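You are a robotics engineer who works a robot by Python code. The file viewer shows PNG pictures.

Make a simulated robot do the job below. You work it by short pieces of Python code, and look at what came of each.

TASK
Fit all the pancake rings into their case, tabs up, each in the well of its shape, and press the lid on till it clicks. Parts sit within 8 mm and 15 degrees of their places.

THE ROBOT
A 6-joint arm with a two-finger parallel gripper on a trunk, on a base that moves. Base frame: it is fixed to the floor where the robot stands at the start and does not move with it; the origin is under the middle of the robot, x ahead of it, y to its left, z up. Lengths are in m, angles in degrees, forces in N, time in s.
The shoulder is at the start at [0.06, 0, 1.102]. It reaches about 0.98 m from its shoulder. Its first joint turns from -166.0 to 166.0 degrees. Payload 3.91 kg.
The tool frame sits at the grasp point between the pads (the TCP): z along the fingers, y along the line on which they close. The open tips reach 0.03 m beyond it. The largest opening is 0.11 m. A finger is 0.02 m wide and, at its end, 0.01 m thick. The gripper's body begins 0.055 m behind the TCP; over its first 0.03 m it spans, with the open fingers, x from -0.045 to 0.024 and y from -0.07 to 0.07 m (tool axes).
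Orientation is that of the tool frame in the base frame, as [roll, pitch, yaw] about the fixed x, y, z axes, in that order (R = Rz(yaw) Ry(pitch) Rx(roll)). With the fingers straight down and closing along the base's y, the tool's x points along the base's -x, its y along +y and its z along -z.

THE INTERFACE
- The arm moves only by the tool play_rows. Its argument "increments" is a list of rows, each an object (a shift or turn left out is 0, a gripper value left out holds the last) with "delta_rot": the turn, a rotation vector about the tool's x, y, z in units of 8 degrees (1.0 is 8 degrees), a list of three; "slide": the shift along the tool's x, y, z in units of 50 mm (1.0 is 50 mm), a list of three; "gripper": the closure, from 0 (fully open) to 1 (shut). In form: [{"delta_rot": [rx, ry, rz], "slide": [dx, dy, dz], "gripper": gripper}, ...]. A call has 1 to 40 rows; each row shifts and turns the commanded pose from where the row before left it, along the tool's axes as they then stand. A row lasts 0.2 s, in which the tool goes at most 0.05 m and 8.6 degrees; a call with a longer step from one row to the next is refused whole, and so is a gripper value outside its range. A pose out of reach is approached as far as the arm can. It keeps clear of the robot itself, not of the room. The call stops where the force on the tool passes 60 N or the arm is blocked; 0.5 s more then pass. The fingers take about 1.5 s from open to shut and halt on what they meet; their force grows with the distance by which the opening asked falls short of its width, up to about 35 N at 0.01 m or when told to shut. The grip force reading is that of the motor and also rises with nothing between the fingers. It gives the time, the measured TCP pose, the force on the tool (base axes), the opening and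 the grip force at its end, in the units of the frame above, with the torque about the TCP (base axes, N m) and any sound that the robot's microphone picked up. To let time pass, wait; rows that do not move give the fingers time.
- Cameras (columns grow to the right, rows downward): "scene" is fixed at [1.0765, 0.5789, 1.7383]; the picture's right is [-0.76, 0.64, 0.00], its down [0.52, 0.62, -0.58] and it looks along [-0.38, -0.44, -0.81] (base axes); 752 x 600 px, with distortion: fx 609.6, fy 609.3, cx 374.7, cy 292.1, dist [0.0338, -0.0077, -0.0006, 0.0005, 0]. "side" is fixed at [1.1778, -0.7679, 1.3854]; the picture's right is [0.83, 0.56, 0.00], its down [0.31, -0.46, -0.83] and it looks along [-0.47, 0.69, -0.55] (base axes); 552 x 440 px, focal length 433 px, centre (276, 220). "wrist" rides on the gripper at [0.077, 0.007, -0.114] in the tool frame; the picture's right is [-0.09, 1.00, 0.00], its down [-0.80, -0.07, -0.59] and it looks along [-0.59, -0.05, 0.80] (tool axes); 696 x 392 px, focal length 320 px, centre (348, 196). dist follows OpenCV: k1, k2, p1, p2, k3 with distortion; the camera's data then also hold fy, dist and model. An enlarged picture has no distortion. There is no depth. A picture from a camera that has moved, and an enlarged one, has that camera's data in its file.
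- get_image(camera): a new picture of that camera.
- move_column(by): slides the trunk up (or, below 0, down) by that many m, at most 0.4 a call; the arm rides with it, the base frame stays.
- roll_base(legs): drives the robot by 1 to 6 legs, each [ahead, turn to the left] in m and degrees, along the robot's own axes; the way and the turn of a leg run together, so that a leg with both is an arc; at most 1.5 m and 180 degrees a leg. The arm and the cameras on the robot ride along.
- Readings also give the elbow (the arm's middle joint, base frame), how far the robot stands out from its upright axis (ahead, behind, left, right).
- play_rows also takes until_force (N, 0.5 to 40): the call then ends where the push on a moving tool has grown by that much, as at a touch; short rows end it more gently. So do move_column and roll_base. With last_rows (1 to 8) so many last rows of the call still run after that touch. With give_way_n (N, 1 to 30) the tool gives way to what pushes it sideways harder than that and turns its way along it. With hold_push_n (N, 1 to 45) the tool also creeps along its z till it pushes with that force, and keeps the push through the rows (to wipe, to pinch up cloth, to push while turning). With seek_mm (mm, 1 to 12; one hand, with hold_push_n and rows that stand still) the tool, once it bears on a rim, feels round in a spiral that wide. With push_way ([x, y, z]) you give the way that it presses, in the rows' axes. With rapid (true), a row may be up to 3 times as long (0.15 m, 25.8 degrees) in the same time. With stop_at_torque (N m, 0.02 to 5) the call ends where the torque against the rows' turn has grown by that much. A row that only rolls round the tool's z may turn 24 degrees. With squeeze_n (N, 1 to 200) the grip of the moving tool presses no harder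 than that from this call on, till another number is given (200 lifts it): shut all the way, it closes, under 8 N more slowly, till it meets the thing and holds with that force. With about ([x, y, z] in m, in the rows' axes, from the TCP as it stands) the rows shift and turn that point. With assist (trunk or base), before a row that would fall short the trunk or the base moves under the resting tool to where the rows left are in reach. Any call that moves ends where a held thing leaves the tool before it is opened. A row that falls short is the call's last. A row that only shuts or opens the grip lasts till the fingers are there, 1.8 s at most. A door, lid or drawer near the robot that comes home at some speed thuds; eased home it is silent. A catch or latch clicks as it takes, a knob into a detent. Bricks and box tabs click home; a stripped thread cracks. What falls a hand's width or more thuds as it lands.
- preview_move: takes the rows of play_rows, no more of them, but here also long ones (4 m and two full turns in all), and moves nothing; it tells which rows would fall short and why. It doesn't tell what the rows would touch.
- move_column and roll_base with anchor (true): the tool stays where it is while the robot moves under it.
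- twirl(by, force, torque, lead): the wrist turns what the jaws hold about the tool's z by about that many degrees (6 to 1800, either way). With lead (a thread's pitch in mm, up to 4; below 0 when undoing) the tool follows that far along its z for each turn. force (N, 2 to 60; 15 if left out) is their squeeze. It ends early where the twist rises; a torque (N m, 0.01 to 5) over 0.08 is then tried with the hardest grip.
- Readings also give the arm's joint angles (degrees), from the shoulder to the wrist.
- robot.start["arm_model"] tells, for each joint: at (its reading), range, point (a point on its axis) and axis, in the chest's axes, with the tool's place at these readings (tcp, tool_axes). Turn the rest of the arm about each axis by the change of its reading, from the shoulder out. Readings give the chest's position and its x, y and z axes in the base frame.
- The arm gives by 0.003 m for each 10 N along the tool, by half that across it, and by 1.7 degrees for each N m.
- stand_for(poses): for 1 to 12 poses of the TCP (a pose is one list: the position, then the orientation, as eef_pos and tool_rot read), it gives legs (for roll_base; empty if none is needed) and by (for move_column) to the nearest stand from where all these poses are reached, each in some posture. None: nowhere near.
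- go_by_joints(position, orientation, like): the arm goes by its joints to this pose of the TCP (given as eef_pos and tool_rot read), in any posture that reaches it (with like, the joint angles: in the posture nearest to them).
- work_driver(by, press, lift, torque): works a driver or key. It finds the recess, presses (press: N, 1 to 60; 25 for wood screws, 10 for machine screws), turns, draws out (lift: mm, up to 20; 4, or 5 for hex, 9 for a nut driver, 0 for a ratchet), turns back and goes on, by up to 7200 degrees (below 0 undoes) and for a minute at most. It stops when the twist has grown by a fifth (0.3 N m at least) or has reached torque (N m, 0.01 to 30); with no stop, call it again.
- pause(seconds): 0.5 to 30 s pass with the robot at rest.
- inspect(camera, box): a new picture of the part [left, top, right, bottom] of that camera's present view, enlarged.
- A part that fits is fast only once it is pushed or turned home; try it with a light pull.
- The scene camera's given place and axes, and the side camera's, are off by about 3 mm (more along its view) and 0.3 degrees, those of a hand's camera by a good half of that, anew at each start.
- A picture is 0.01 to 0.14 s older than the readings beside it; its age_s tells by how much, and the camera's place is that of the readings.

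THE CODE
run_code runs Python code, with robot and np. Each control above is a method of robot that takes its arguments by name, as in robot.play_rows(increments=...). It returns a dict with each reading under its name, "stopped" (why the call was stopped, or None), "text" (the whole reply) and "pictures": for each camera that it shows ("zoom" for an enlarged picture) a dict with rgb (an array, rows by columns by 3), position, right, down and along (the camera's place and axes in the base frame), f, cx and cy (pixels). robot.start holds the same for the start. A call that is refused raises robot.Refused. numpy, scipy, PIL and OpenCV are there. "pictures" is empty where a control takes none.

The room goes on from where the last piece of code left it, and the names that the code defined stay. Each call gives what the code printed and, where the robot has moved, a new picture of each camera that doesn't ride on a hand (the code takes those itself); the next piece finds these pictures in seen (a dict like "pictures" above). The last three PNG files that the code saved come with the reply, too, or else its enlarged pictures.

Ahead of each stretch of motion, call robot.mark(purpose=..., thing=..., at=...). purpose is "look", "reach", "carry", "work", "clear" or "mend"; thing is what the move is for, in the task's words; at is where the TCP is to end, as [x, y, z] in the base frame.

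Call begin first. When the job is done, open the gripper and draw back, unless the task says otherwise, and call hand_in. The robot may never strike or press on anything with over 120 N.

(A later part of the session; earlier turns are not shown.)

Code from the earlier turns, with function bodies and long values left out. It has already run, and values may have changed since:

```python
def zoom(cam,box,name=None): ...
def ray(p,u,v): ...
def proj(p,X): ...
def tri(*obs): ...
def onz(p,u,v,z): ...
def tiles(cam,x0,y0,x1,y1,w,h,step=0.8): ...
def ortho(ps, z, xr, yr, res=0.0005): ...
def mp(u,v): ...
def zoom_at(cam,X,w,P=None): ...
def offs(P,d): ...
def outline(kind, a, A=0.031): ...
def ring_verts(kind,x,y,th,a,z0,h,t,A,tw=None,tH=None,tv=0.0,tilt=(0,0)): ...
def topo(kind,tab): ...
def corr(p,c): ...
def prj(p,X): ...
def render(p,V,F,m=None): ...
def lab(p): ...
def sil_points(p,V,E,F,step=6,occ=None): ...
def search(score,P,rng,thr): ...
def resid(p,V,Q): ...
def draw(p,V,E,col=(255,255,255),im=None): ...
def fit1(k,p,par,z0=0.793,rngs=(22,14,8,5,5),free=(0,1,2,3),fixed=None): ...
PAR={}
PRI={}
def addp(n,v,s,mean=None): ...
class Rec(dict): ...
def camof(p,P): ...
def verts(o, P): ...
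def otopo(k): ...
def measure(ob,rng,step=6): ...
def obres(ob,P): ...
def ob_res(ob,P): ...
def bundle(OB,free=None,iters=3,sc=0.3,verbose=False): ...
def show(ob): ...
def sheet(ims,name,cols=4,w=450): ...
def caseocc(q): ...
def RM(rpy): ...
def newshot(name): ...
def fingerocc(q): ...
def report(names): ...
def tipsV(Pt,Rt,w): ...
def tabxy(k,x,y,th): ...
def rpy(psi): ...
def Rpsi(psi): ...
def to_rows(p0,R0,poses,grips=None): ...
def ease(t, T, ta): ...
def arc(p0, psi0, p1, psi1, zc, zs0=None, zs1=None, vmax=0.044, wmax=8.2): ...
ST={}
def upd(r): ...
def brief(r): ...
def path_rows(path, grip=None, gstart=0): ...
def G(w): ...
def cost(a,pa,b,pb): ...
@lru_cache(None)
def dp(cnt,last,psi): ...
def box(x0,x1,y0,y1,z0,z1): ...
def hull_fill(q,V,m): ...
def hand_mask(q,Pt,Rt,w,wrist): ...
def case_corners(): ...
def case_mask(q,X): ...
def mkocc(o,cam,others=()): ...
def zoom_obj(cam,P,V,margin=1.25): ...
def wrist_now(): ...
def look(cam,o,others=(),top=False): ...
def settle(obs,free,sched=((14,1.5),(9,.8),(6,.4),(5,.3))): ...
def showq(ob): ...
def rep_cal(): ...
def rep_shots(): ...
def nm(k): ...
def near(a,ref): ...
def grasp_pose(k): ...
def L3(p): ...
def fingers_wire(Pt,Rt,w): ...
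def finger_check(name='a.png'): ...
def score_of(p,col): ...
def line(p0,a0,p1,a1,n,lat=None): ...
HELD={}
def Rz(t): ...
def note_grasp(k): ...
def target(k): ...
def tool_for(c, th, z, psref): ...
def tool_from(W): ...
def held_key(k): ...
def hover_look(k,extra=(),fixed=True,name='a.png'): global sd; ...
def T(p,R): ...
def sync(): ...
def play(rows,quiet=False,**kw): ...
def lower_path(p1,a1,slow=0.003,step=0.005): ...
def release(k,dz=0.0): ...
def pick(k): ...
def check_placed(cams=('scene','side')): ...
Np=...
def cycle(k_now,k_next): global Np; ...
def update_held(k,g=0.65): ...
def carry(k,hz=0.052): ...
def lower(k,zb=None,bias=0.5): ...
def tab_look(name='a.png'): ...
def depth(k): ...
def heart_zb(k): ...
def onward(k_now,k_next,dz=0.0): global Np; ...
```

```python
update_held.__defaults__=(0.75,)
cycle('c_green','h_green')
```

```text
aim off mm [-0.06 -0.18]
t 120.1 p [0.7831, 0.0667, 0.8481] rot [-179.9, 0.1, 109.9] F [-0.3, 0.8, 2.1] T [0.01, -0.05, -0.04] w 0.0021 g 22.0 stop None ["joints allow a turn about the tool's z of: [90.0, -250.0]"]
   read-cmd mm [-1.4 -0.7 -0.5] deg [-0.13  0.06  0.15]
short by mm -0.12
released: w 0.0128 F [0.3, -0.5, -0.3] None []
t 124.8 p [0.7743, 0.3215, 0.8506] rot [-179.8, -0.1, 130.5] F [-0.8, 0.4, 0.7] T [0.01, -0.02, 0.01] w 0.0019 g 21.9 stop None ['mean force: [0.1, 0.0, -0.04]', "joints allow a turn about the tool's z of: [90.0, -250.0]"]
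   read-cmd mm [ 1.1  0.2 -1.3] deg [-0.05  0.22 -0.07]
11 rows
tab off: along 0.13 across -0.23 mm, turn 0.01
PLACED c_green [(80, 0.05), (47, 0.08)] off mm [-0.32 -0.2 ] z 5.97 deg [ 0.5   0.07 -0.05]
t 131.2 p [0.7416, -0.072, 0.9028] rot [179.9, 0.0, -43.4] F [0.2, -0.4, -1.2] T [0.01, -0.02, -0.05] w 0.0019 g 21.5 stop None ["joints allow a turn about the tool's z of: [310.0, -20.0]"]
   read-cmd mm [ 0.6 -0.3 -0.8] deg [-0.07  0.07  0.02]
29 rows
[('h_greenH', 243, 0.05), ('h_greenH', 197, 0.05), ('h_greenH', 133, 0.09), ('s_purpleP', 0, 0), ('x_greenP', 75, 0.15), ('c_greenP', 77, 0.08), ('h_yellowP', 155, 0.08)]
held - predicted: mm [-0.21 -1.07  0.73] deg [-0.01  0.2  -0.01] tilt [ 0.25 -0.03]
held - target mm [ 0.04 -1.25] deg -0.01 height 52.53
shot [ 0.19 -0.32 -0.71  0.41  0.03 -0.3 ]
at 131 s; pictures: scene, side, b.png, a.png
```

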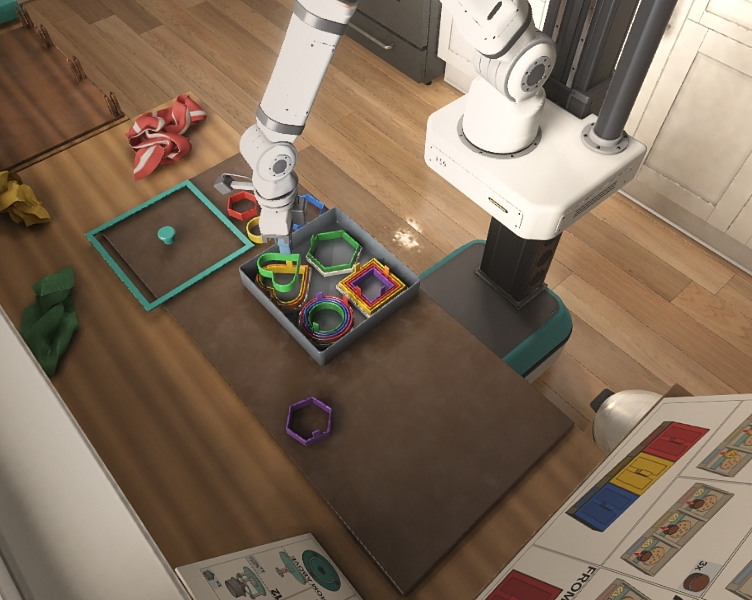

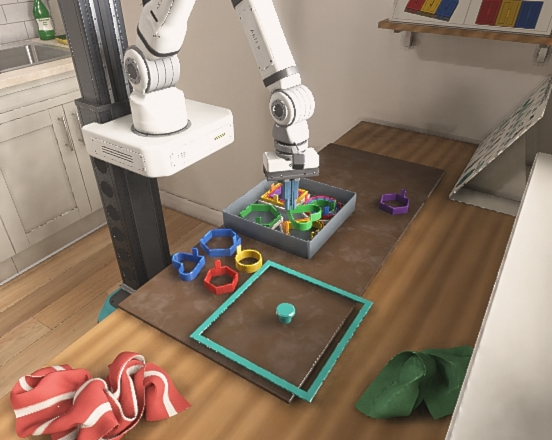

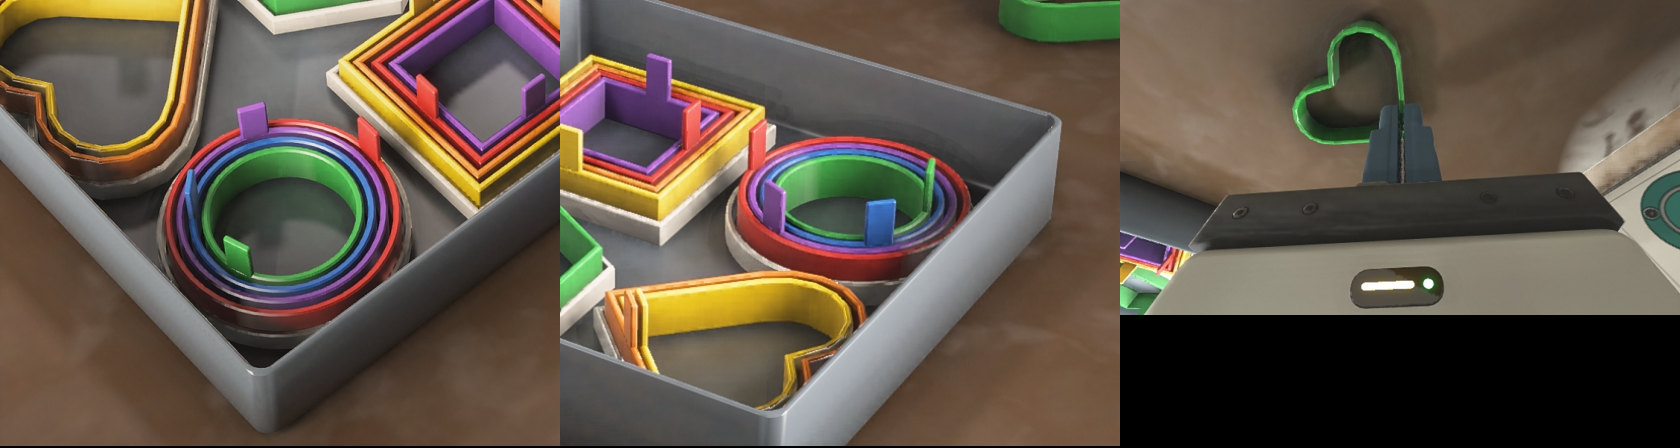

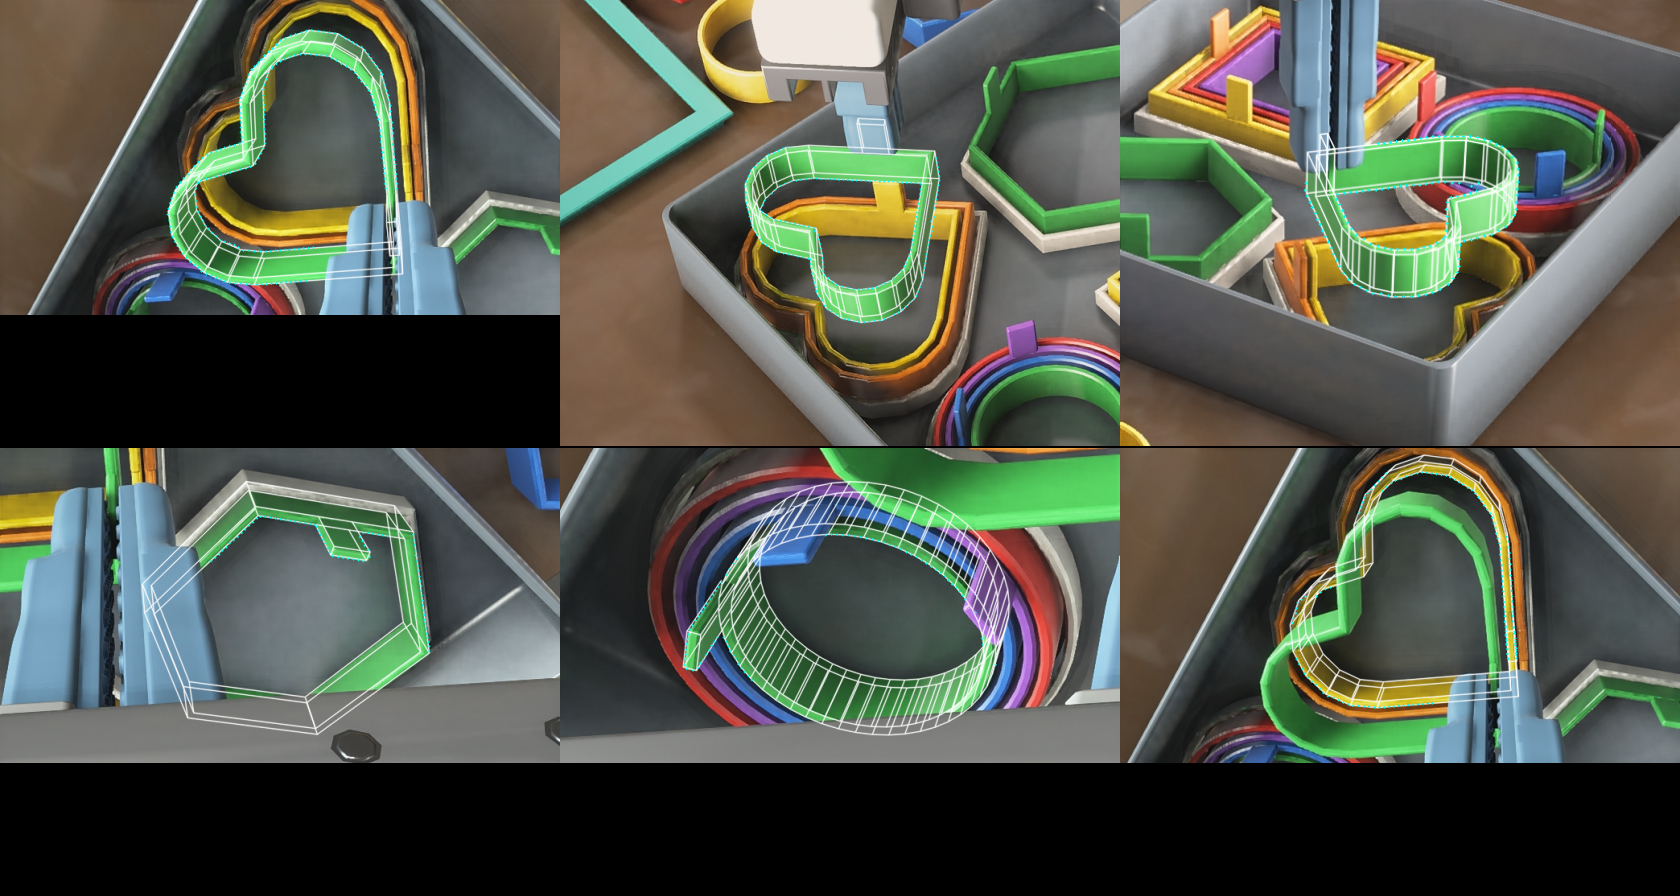

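```python
def heart_cycle(k,k_next):
    ok=lower(k,heart_zb(k),bias=0.65);tab_look('c.png')
    if not ok: print('NOT DOWN');return
    onward(k,k_next,-0.0008 if ST['r']['stopped'] else 0.0)
heart_cycle('h_green','x_blue')
```

```text
grip depth mm 6.05
aim off mm [-0.51 -0.87]
t 133.5 p [0.7395, -0.0719, 0.8668] rot [179.9, 0.0, -43.4] F [-0.2, -1.0, -0.7] T [-0.01, 0.01, -0.05] w 0.0019 g 21.6 stop None ["joints allow a turn about the tool's z of: [310.0, -20.0]"]
   read-cmd mm [-0.8 -0.1  0.9] deg [-0.07  0.07  0.02]
short by mm 0.23
released: w 0.013 F [-0.3, -0.2, 0.0] None []
t 137.9 p [0.6647, -0.1825, 0.8431] rot [180.0, -0.2, -81.1] F [-0.1, 0.4, 1.0] T [-0.01, 0.0, 0.0] w 0.0017 g 21.8 stop None ['mean force: [-0.09, -0.13, 0.2]', "joints allow a turn about the tool's z of: [290.0, -50.0]"]
   read-cmd mm [-0.3 -1.   0.2] deg [-0.2  -0.03  0.31]
9 rows
tab off: along 0.24 across 0.11 mm, turn -0.05
PLACED h_green [(107, 0.09), (45, 0.07)] off mm [-1.81 -2.62] z 5.7 deg [ 0.23 -0.28  0.08]
t 140.1 p [0.6824, -0.0572, 0.894] rot [180.0, 0.1, -88.2] F [0.6, 0.5, -0.2] T [0.0, 0.0, -0.03] w 0.0017 g 22.0 stop None ["joints allow a turn about the tool's z of: [270.0, -70.0]"]
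   read-cmd mm [-1.4  0.3 -0.9] deg [0.1  0.   0.22]
9 rows
[('x_blueH', 230, 0.06), ('x_blueH', 131, 0.03), ('x_blueH', 124, 0.11), ('s_purpleP', 12, 0.07), ('x_greenP', 122, 0.08), ('c_greenP', 21, 0.04), ('h_greenP', 150, 0.12)]
held - predicted: mm [-0.33 -0.23  0.89] deg [ 0.1  -0.12  0.26] tilt [-0.12  0.3 ]
held - target mm [-0.67 -0.17] deg 0.14 height 52.65
shot [-0.03  0.16 -0.24  0.29 -0.67  0.34]
at 140 s; pictures: scene, side, c.png, b.png, a.png
```

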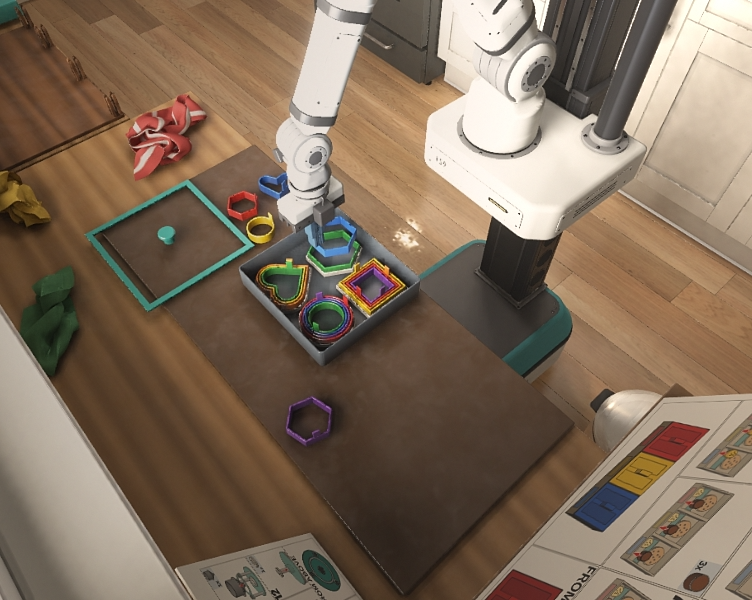

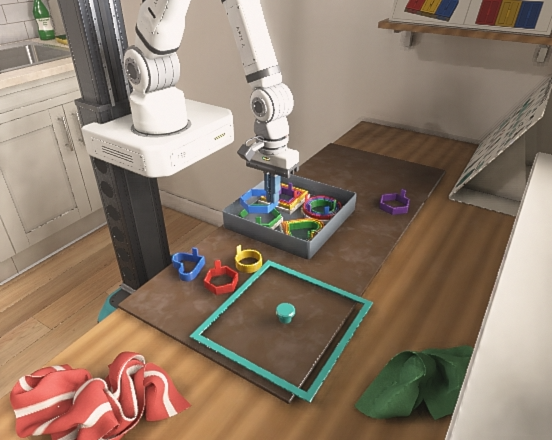

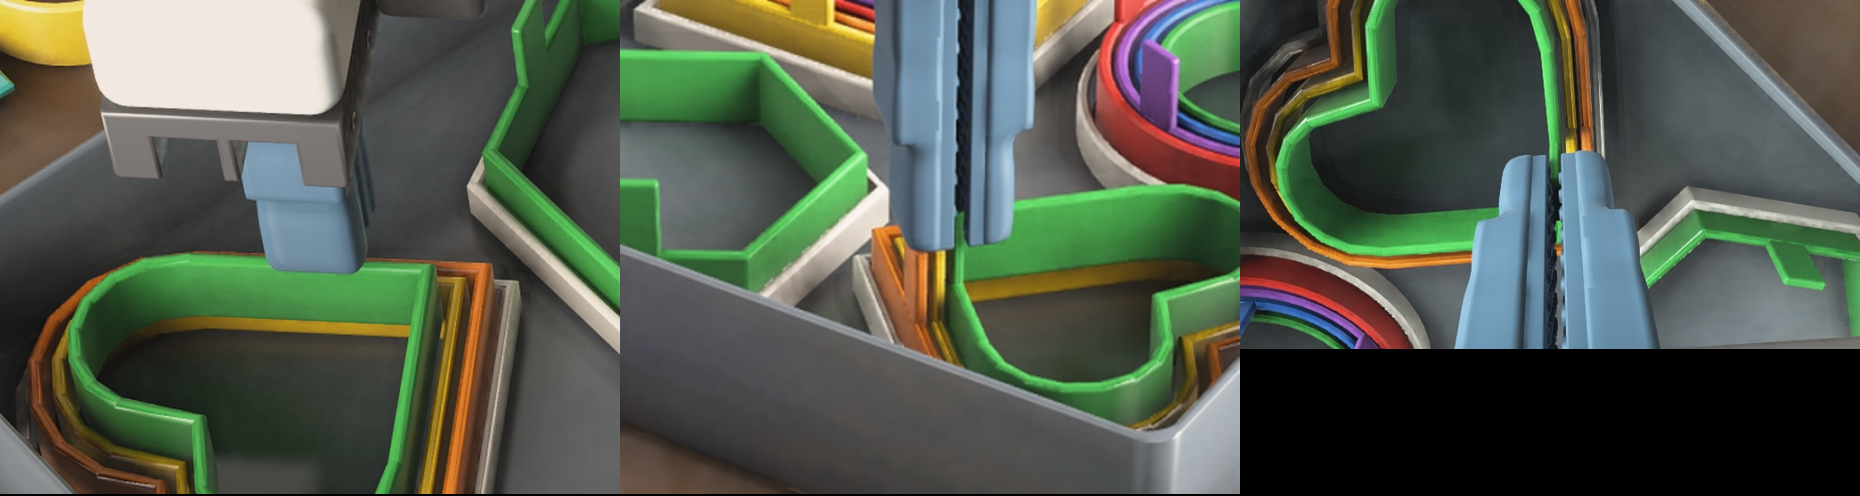

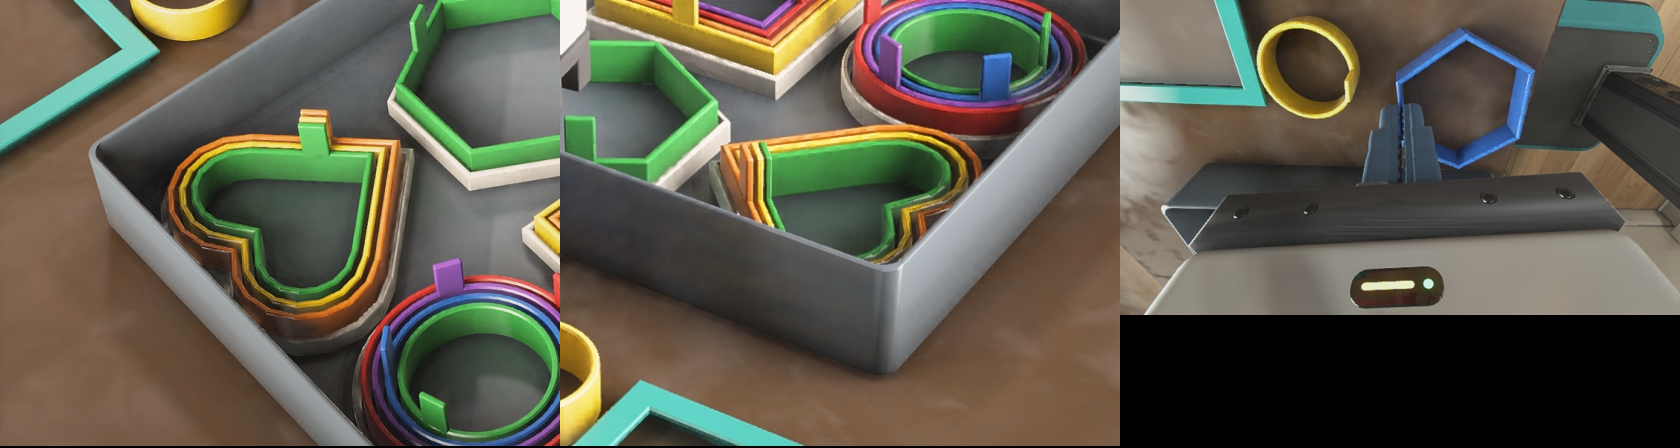

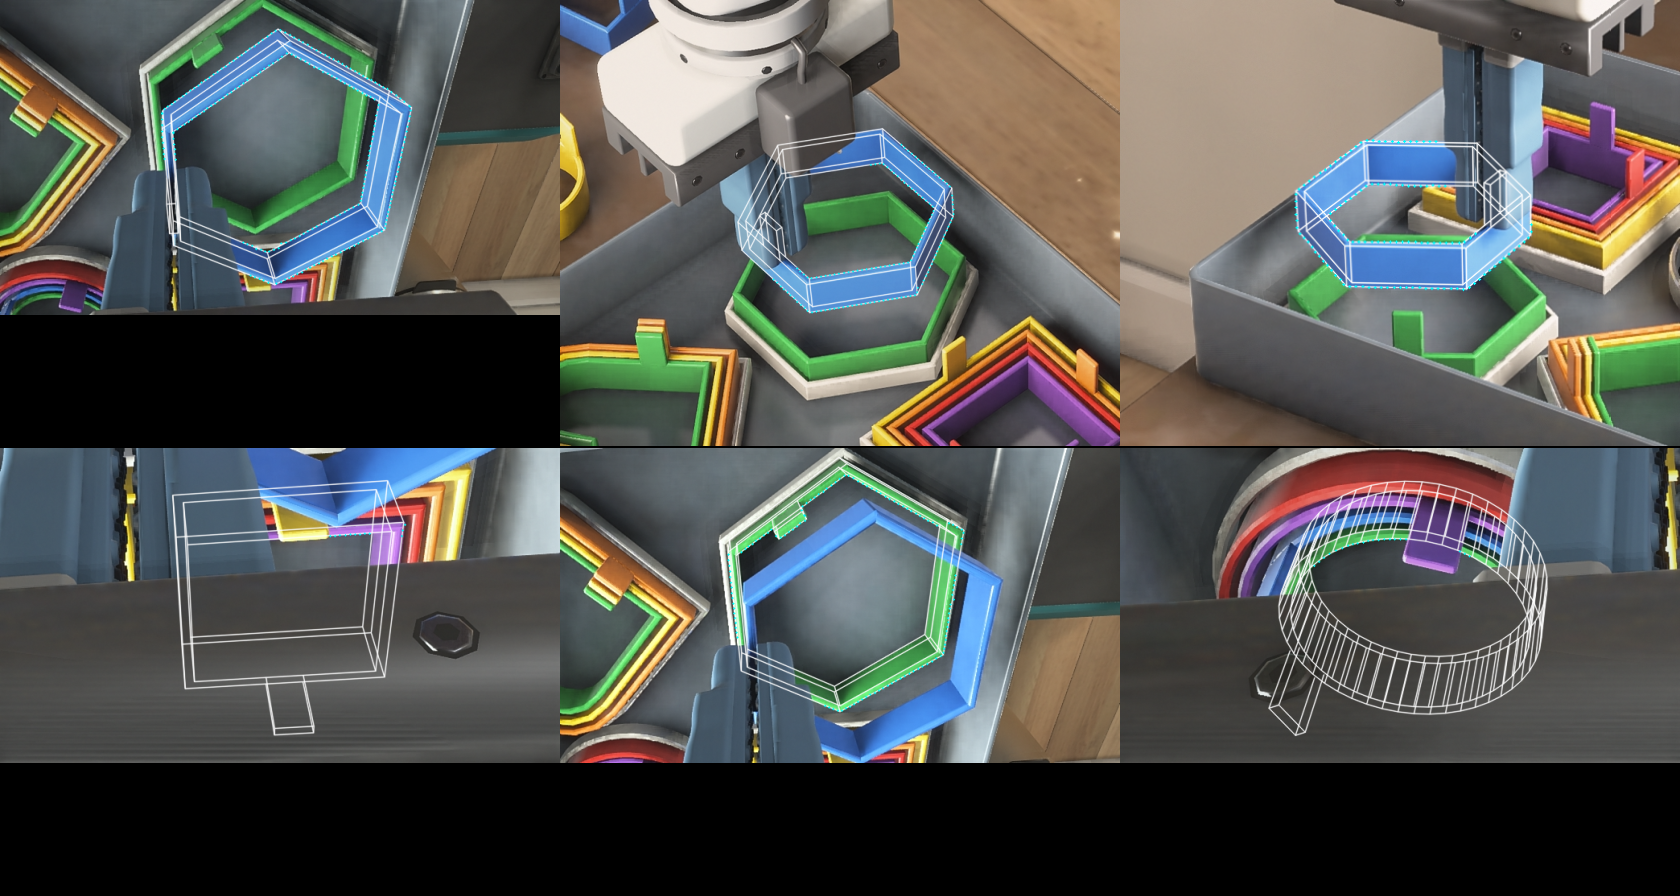

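```python
cycle('x_blue','c_yellow')
```

```text
aim off mm [ 0.08 -0.29]
t 143.2 p [0.6843, -0.0583, 0.8477] rot [179.9, 0.0, -88.4] F [0.5, -0.2, 0.3] T [-0.02, 0.03, 0.04] w 0.0017 g 21.7 stop stopped in row 11: the force on the tool changed by as much as was asked; the commanded pose now lies on the row's line, as far along as the tool got ["joints allow a turn about the tool's z of: [270.0, -70.0]", "stopped in row 11: the force on the tool changed by as much as was asked; the commanded pose now lies on the row's line, as far along as the tool got"]
   read-cmd mm [ 0.4 -0.6 -0.8] deg [-0.    0.1   0.02]
short by mm -0.76
released: w 0.0126 F [-0.8, -0.4, -0.8] None []
t 147.4 p [0.6948, -0.2038, 0.846] rot [-180.0, 0.0, -90.8] F [0.0, 0.9, 0.6] T [-0.03, 0.01, 0.02] w 0.0017 g 21.4 stop None ['mean force: [0.03, 0.17, 0.42]', "joints allow a turn about the tool's z of: [280.0, -50.0]"]
   read-cmd mm [0.4 0.7 3.1] deg [-0.   -0.   -0.01]
9 rows
tab off: along 0.17 across 0.11 mm, turn 0.00
PLACED x_blue [(114, 0.04), (0, 0)] off mm [ 0.51 -1.27] z 5.52 deg [-0.1   0.01  0.04]
t 150.7 p [0.7409, 0.082, 0.8939] rot [-179.7, -0.2, -150.2] F [1.2, -0.3, -0.6] T [0.02, -0.01, -0.02] w 0.0017 g 21.8 stop None ["joints allow a turn about the tool's z of: [190.0, -150.0]"]
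   read-cmd mm [-0.1  0.2 -1.8] deg [-0.36  0.03  0.22]
13 rows
[('c_yellowH', 199, 0.04), ('c_yellowH', 74, 0.05), ('c_yellowH', 105, 0.12), ('c_greenP', 71, 0.03), ('h_greenP', 156, 0.06)]
held - predicted: mm [ 0.77 -0.14 -0.91] deg [ 0.22 -0.17  0.31] tilt [-0.22  0.34]
held - target mm [ 0.7  -0.19] deg 0.25 height 50.67
shot [-0.5  -0.88 -0.5   1.07 -0.71  0.76]
at 151 s; pictures: scene, side, b.png, a.png
```

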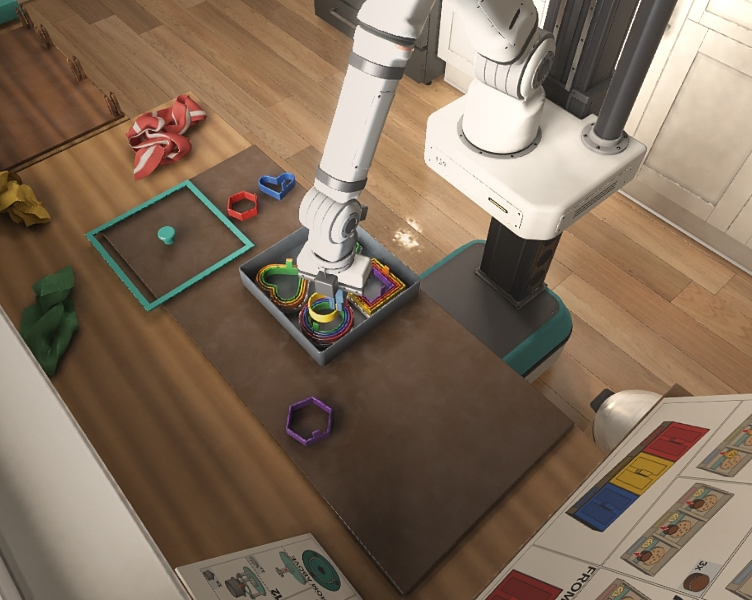

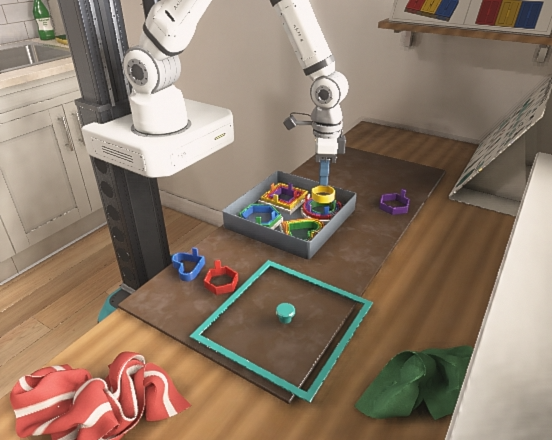

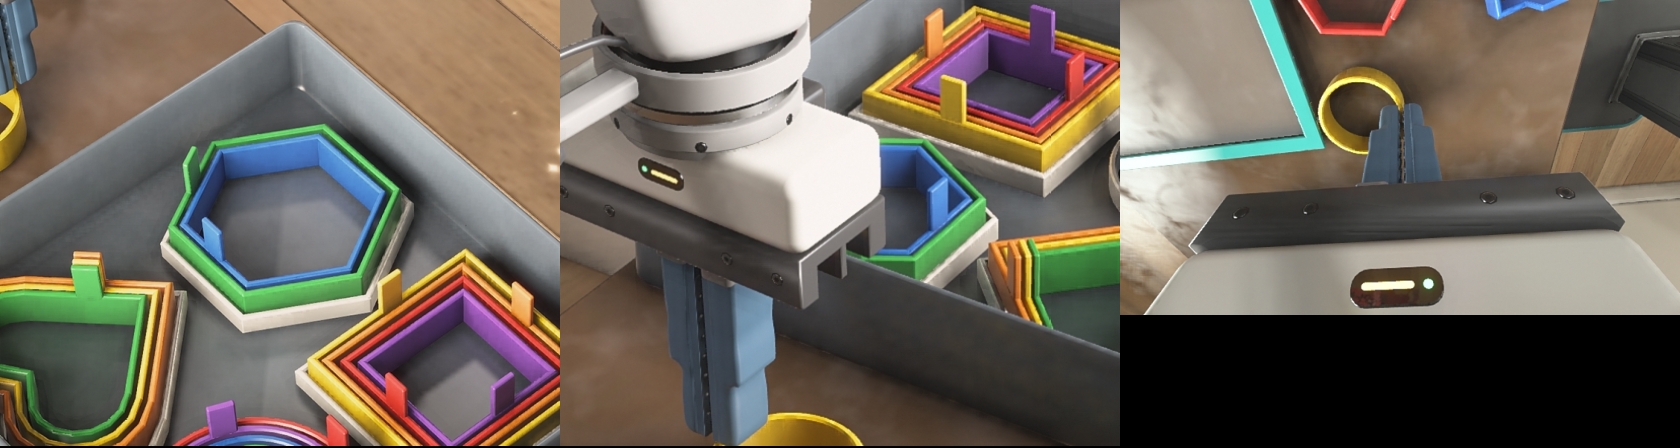

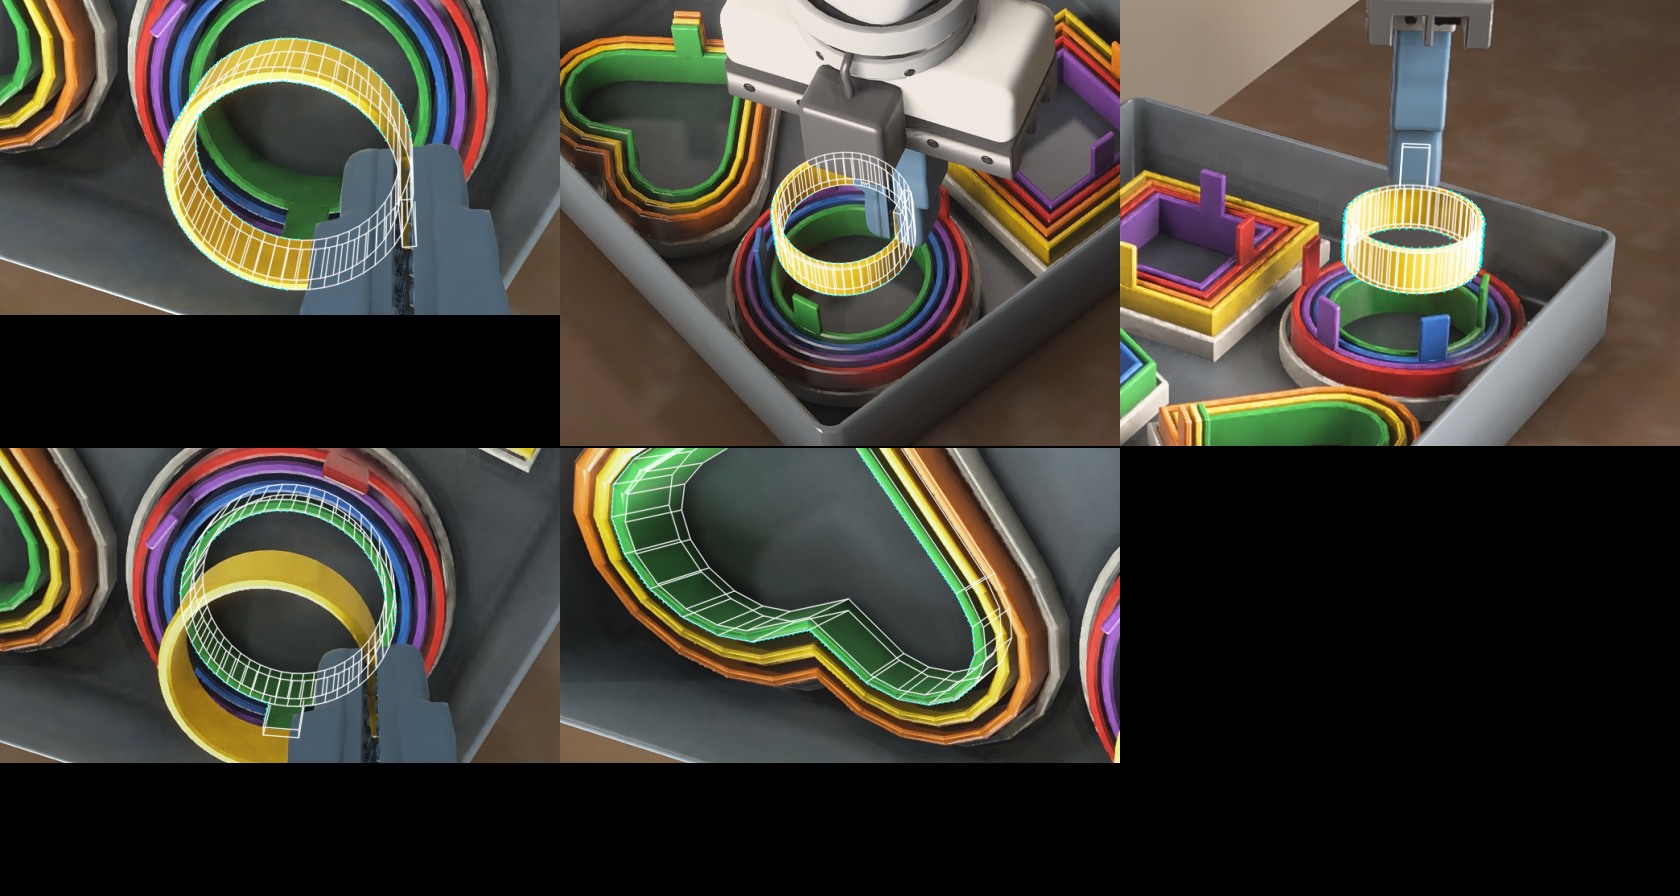

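```python
PRI['x_bluePz']=(0.00595,0.00015)
cycle('c_yellow','x_purple')
```

```text
aim off mm [-0.2  -0.11]
t 153.1 p [0.7402, 0.0811, 0.8509] rot [-179.7, -0.1, -150.7] F [0.2, -0.4, -0.6] T [0.0, 0.0, 0.01] w 0.0017 g 21.6 stop None ["joints allow a turn about the tool's z of: [190.0, -150.0]"]
   read-cmd mm [ 0.  -0.7 -0.1] deg [-0.31 -0.06 -0.06]
short by mm -0.02
released: w 0.0129 F [0.0, 0.2, 0.4] None []
t 157.8 p [0.9022, 0.227, 0.8421] rot [179.9, -0.2, 165.5] F [-0.6, -0.3, 0.4] T [-0.05, 0.01, 0.01] w 0.0018 g 21.5 stop None ['mean force: [-0.18, -0.16, 0.74]', "joints allow a turn about the tool's z of: [130.0, -200.0]"]
   read-cmd mm [ 0.3 -0.9 -0.7] deg [ 0.15  0.17 -0.05]
11 rows
tab off: along 0.11 across 0.19 mm, turn 0.01
PLACED c_yellow [(1, 0), (61, 0.1)] off mm [-0.85 -0.38] z 5.82 deg [-0.99 -0.19 -0.01]
t 161.1 p [0.6613, -0.0288, 0.8953] rot [-179.9, 0.0, 151.4] F [0.7, 0.1, -0.6] T [0.0, -0.02, -0.01] w 0.0018 g 21.7 stop None ["joints allow a turn about the tool's z of: [150.0, -190.0]"]
   read-cmd mm [0.  0.  0.7] deg [-0.09  0.05 -0.18]
14 rows
[('x_purpleH', 208, 0.05), ('x_purpleH', 33, 0.04), ('x_purpleH', 121, 0.11), ('s_purpleP', 115, 0.04), ('x_blueP', 123, 0.04), ('c_yellowP', 134, 0.04), ('h_greenP', 23, 0.02)]
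held - predicted: mm [-0.24  0.1   0.14] deg [-0.15 -0.26 -0.08] tilt [-0.29 -0.11]
held - target mm [-0.22  0.1 ] deg -0.18 height 52.32
shot [ 0.46  0.29 -0.04 -0.06  0.46  0.17]
at 161 s; pictures: scene, side, b.png, a.png
```

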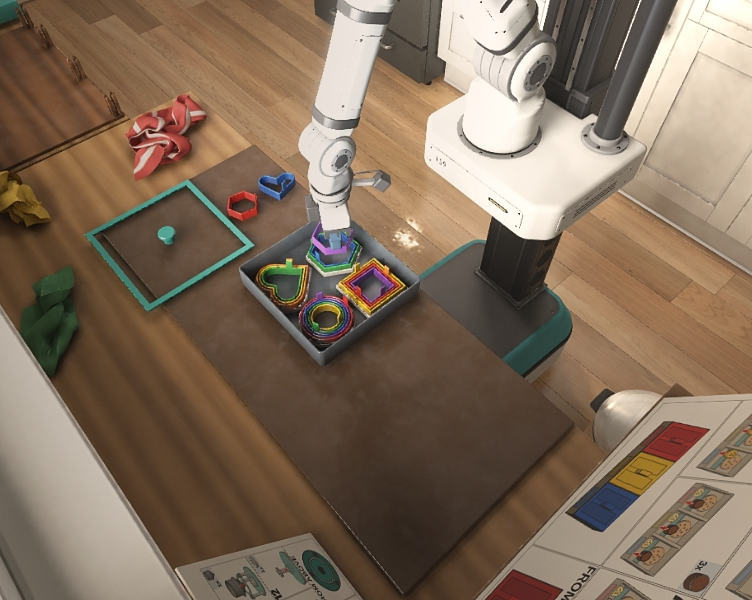

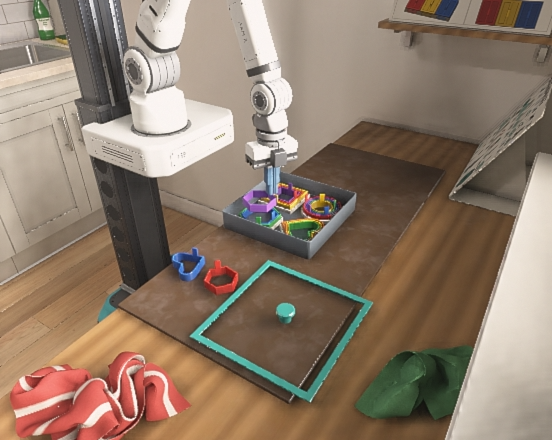

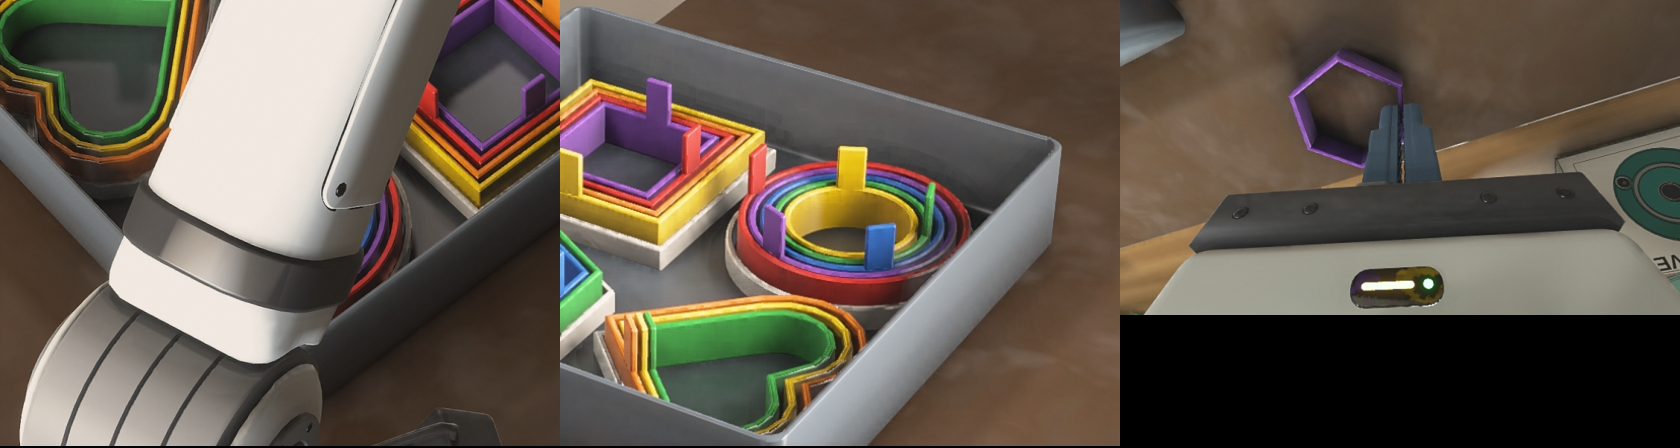

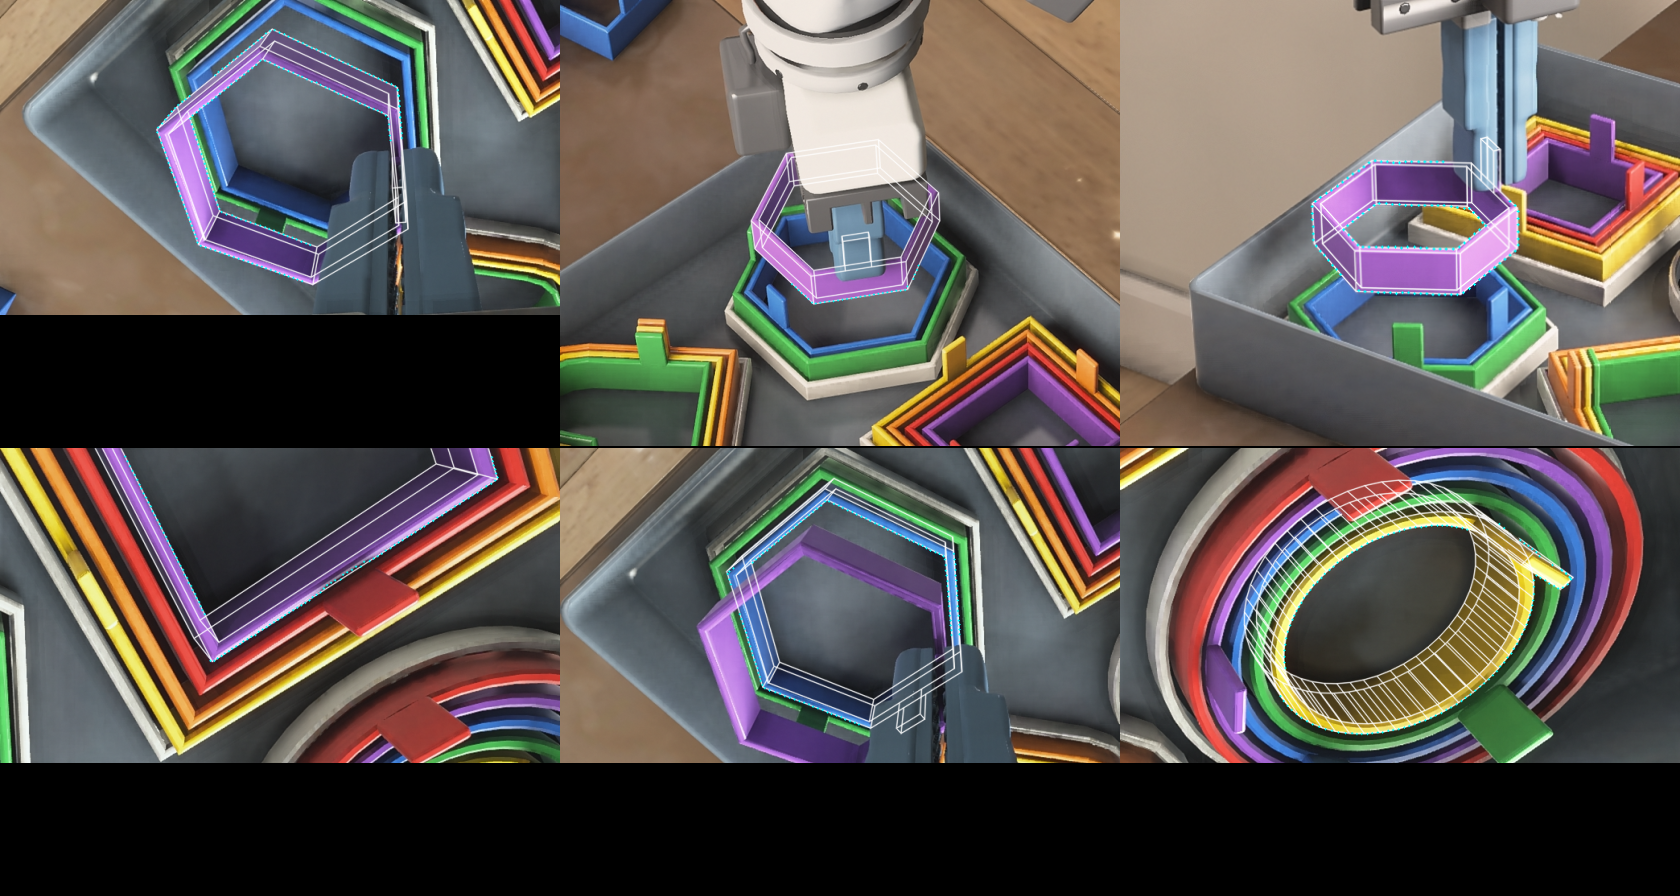

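```python
cycle('x_purple','x_red')
```

```text
aim off mm [ 0.39 -0.42]
t 164.1 p [0.6631, -0.0298, 0.8502] rot [-179.9, -0.1, 151.4] F [1.0, -0.8, 0.5] T [0.0, 0.06, -0.02] w 0.0018 g 21.7 stop stopped in row 11: the force on the tool changed by as much as was asked; the commanded pose now lies on the row's line, as far along as the tool got ["joints allow a turn about the tool's z of: [150.0, -190.0]", "stopped in row 11: the force on the tool changed by as much as was asked; the commanded pose now lies on the row's line, as far along as the tool got"]
   read-cmd mm [ 1.5 -0.4  1.3] deg [-0.04  0.14 -0.31]
short by mm 1.31
released: w 0.0127 F [-0.1, 0.2, 0.2] None []
t 169.3 p [0.6858, -0.267, 0.8426] rot [-179.9, 0.2, -127.4] F [-1.1, -0.1, -0.8] T [-0.03, -0.01, 0.01] w 0.0019 g 21.7 stop None ['mean force: [-0.14, -0.06, -0.07]', "joints allow a turn about the tool's z of: [250.0, -80.0]"]
   read-cmd mm [-3.2  0.7 -0.2] deg [ 0.1  -0.2  -0.01]
15 rows
tab off: along -0.34 across -0.73 mm, turn 0.00
PLACED x_purple [(111, 0.06), (50, 0.13)] off mm [ 0.7  -0.75] z 5.86 deg [ 0.28  0.23 -0.28]
t 172.0 p [0.6293, -0.0337, 0.8942] rot [179.7, -0.2, -148.3] F [0.0, -0.1, -0.3] T [0.02, -0.01, 0.01] w 0.0019 g 22.0 stop None ["joints allow a turn about the tool's z of: [210.0, -130.0]"]
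   read-cmd mm [-0.7  0.4 -0.6] deg [0.15 0.33 0.12]
11 rows
[('x_redH', 184, 0.06), ('x_redH', 109, 0.04), ('x_redH', 102, 0.1), ('s_purpleP', 115, 0.04), ('x_purpleP', 90, 0.09), ('c_yellowP', 0, 0), ('h_greenP', 60, 0.14)]
held - predicted: mm [-0.21  0.17  0.57] deg [0.01 0.03 0.3 ] tilt [0.09 0.36]
held - target mm [-0.46  0.27] deg 0.03 height 52.4
shot [ 0.08 -1.16 -0.2   1.69 -0.09  0.03]
at 172 s; pictures: scene, side, b.png, a.png
```

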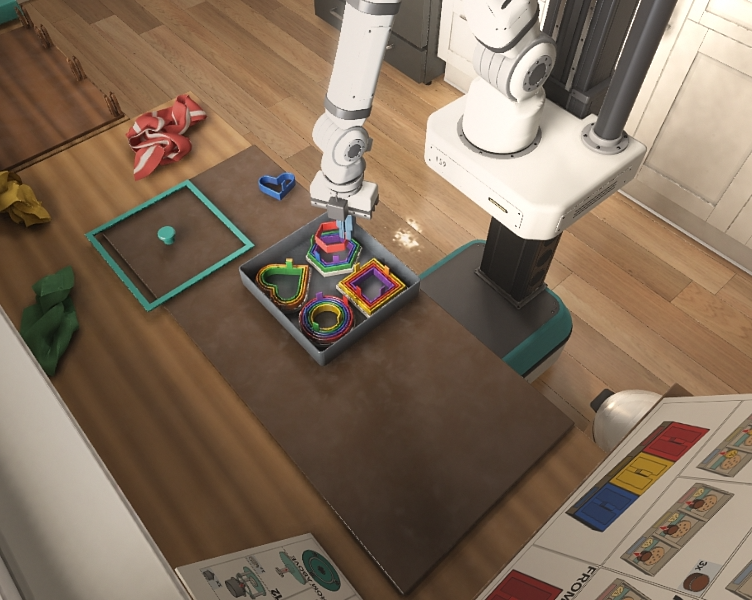

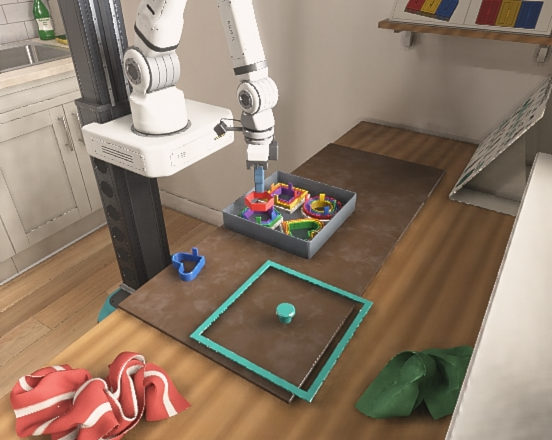

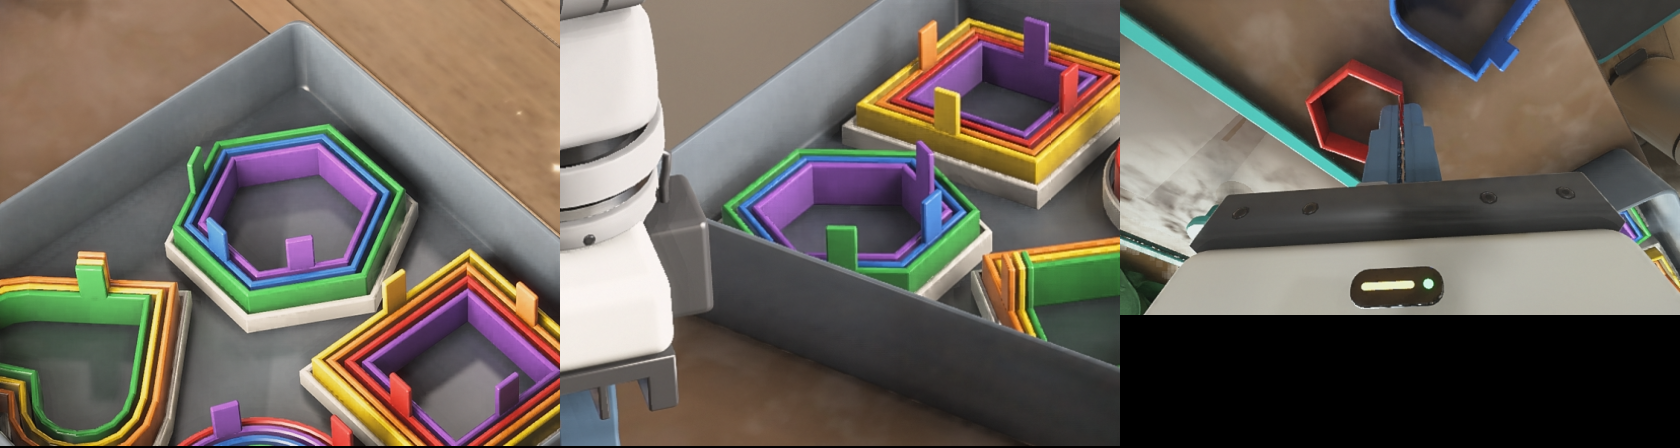

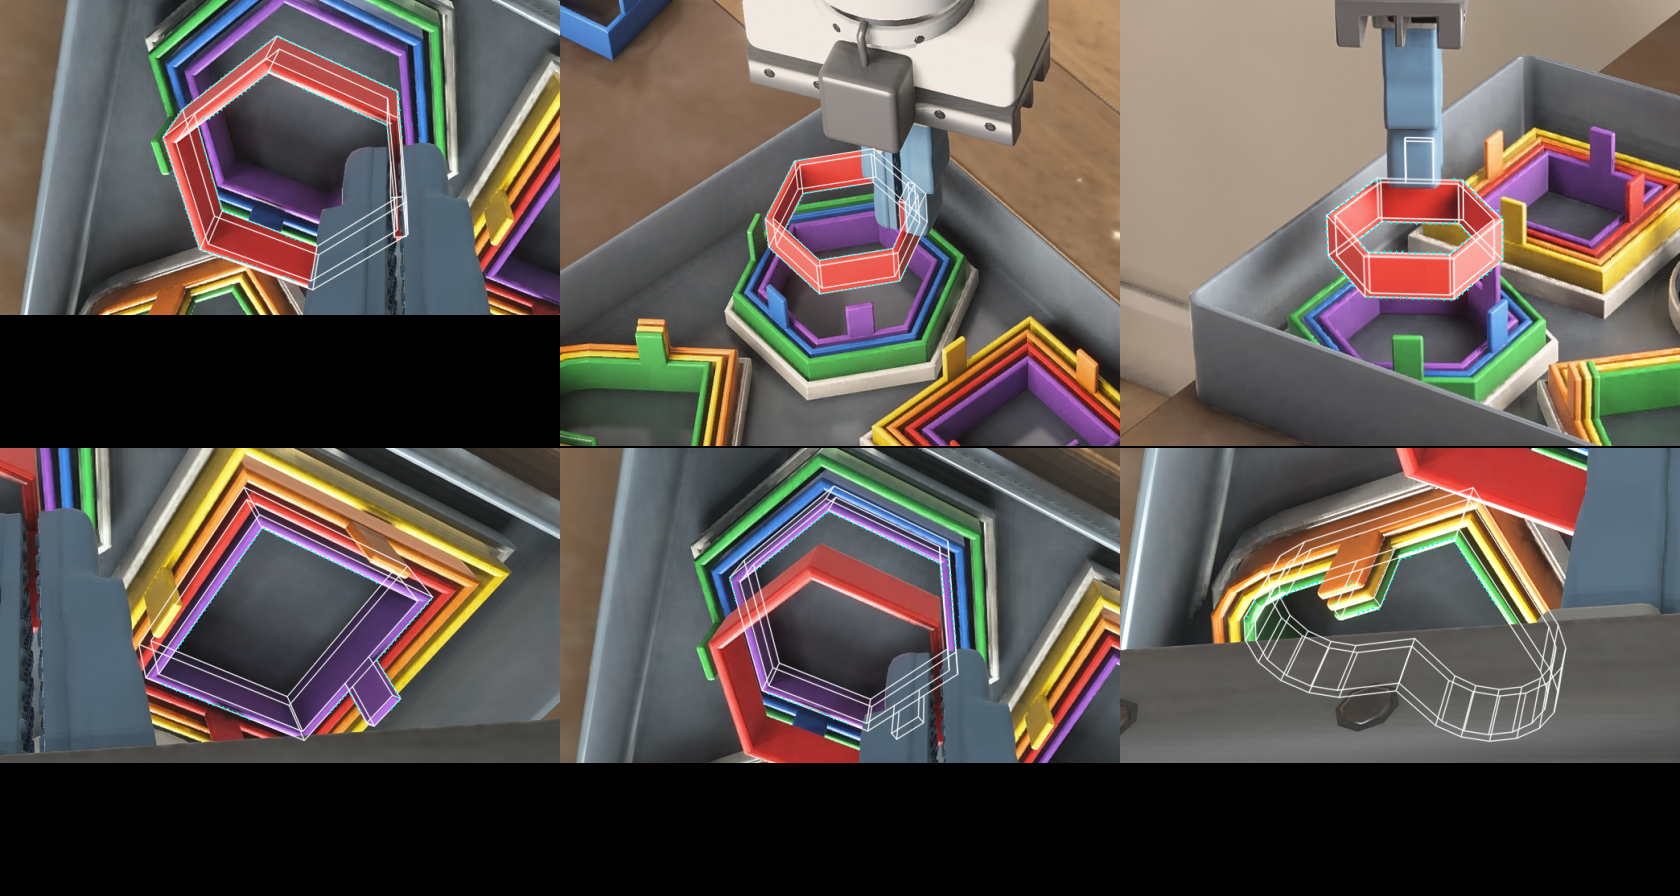

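```python
def depth(k): return 0.0055 if k in('h_yellow','h_green','h_blue') else 0.014
cycle('x_red','h_blue')
```

```text
aim off mm [ 0.38 -0.36]
t 175.1 p [0.6303, -0.034, 0.848] rot [179.8, -0.2, -148.3] F [-0.4, 0.1, 0.3] T [-0.03, -0.03, 0.01] w 0.0019 g 21.8 stop stopped in row 11: the force on the tool changed by as much as was asked; the commanded pose now lies on the row's line, as far along as the tool got ["joints allow a turn about the tool's z of: [210.0, -130.0]", "stopped in row 11: the force on the tool changed by as much as was asked; the commanded pose now lies on the row's line, as far along as the tool got"]
   read-cmd mm [-0.   0.7 -0.6] deg [ 0.07  0.28 -0.  ]
short by mm -0.6
released: w 0.0128 F [-0.3, -0.7, 0.1] None []
t 178.9 p [0.6206, -0.2621, 0.8521] rot [-179.9, 0.2, -162.6] F [-0.4, 0.0, -1.3] T [0.0, 0.01, -0.01] w 0.0015 g 34.7 stop None ['mean force: [-0.1, -0.29, 0.11]', "joints allow a turn about the tool's z of: [220.0, -120.0]"]
   read-cmd mm [-0.4  0.   0.7] deg [-0.04 -0.22 -0.12]
10 rows
tab off: along -0.09 across -0.03 mm, turn 0.02
PLACED x_red [(76, 0.04), (63, 0.15)] off mm [0.79 0.02] z 5.84 deg [-0.   -0.29 -0.17]
t 183.3 p [0.7438, -0.0685, 0.9048] rot [-180.0, 0.0, -43.3] F [1.1, 0.2, -0.3] T [-0.04, -0.01, 0.01] w 0.0017 g 21.1 stop None ["joints allow a turn about the tool's z of: [310.0, -20.0]"]
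   read-cmd mm [-0.9 -0.2  1.3] deg [ 0.   -0.    0.12]
20 rows
[('h_blueH', 228, 0.07), ('h_blueH', 167, 0.03), ('h_blueH', 101, 0.1), ('s_purpleP', 0, 0), ('x_redP', 60, 0.07), ('c_yellowP', 55, 0.03), ('h_greenP', 158, 0.1)]
held - predicted: mm [-1.75 -0.09 -0.31] deg [0.02 0.07 0.12] tilt [0.08 0.15]
held - target mm [-2.   -0.09] deg 0.04 height 52.0
shot [-0.17 -0.06  0.37 -0.01 -0.15 -0.32]
at 183 s; pictures: scene, side, b.png, a.png
```

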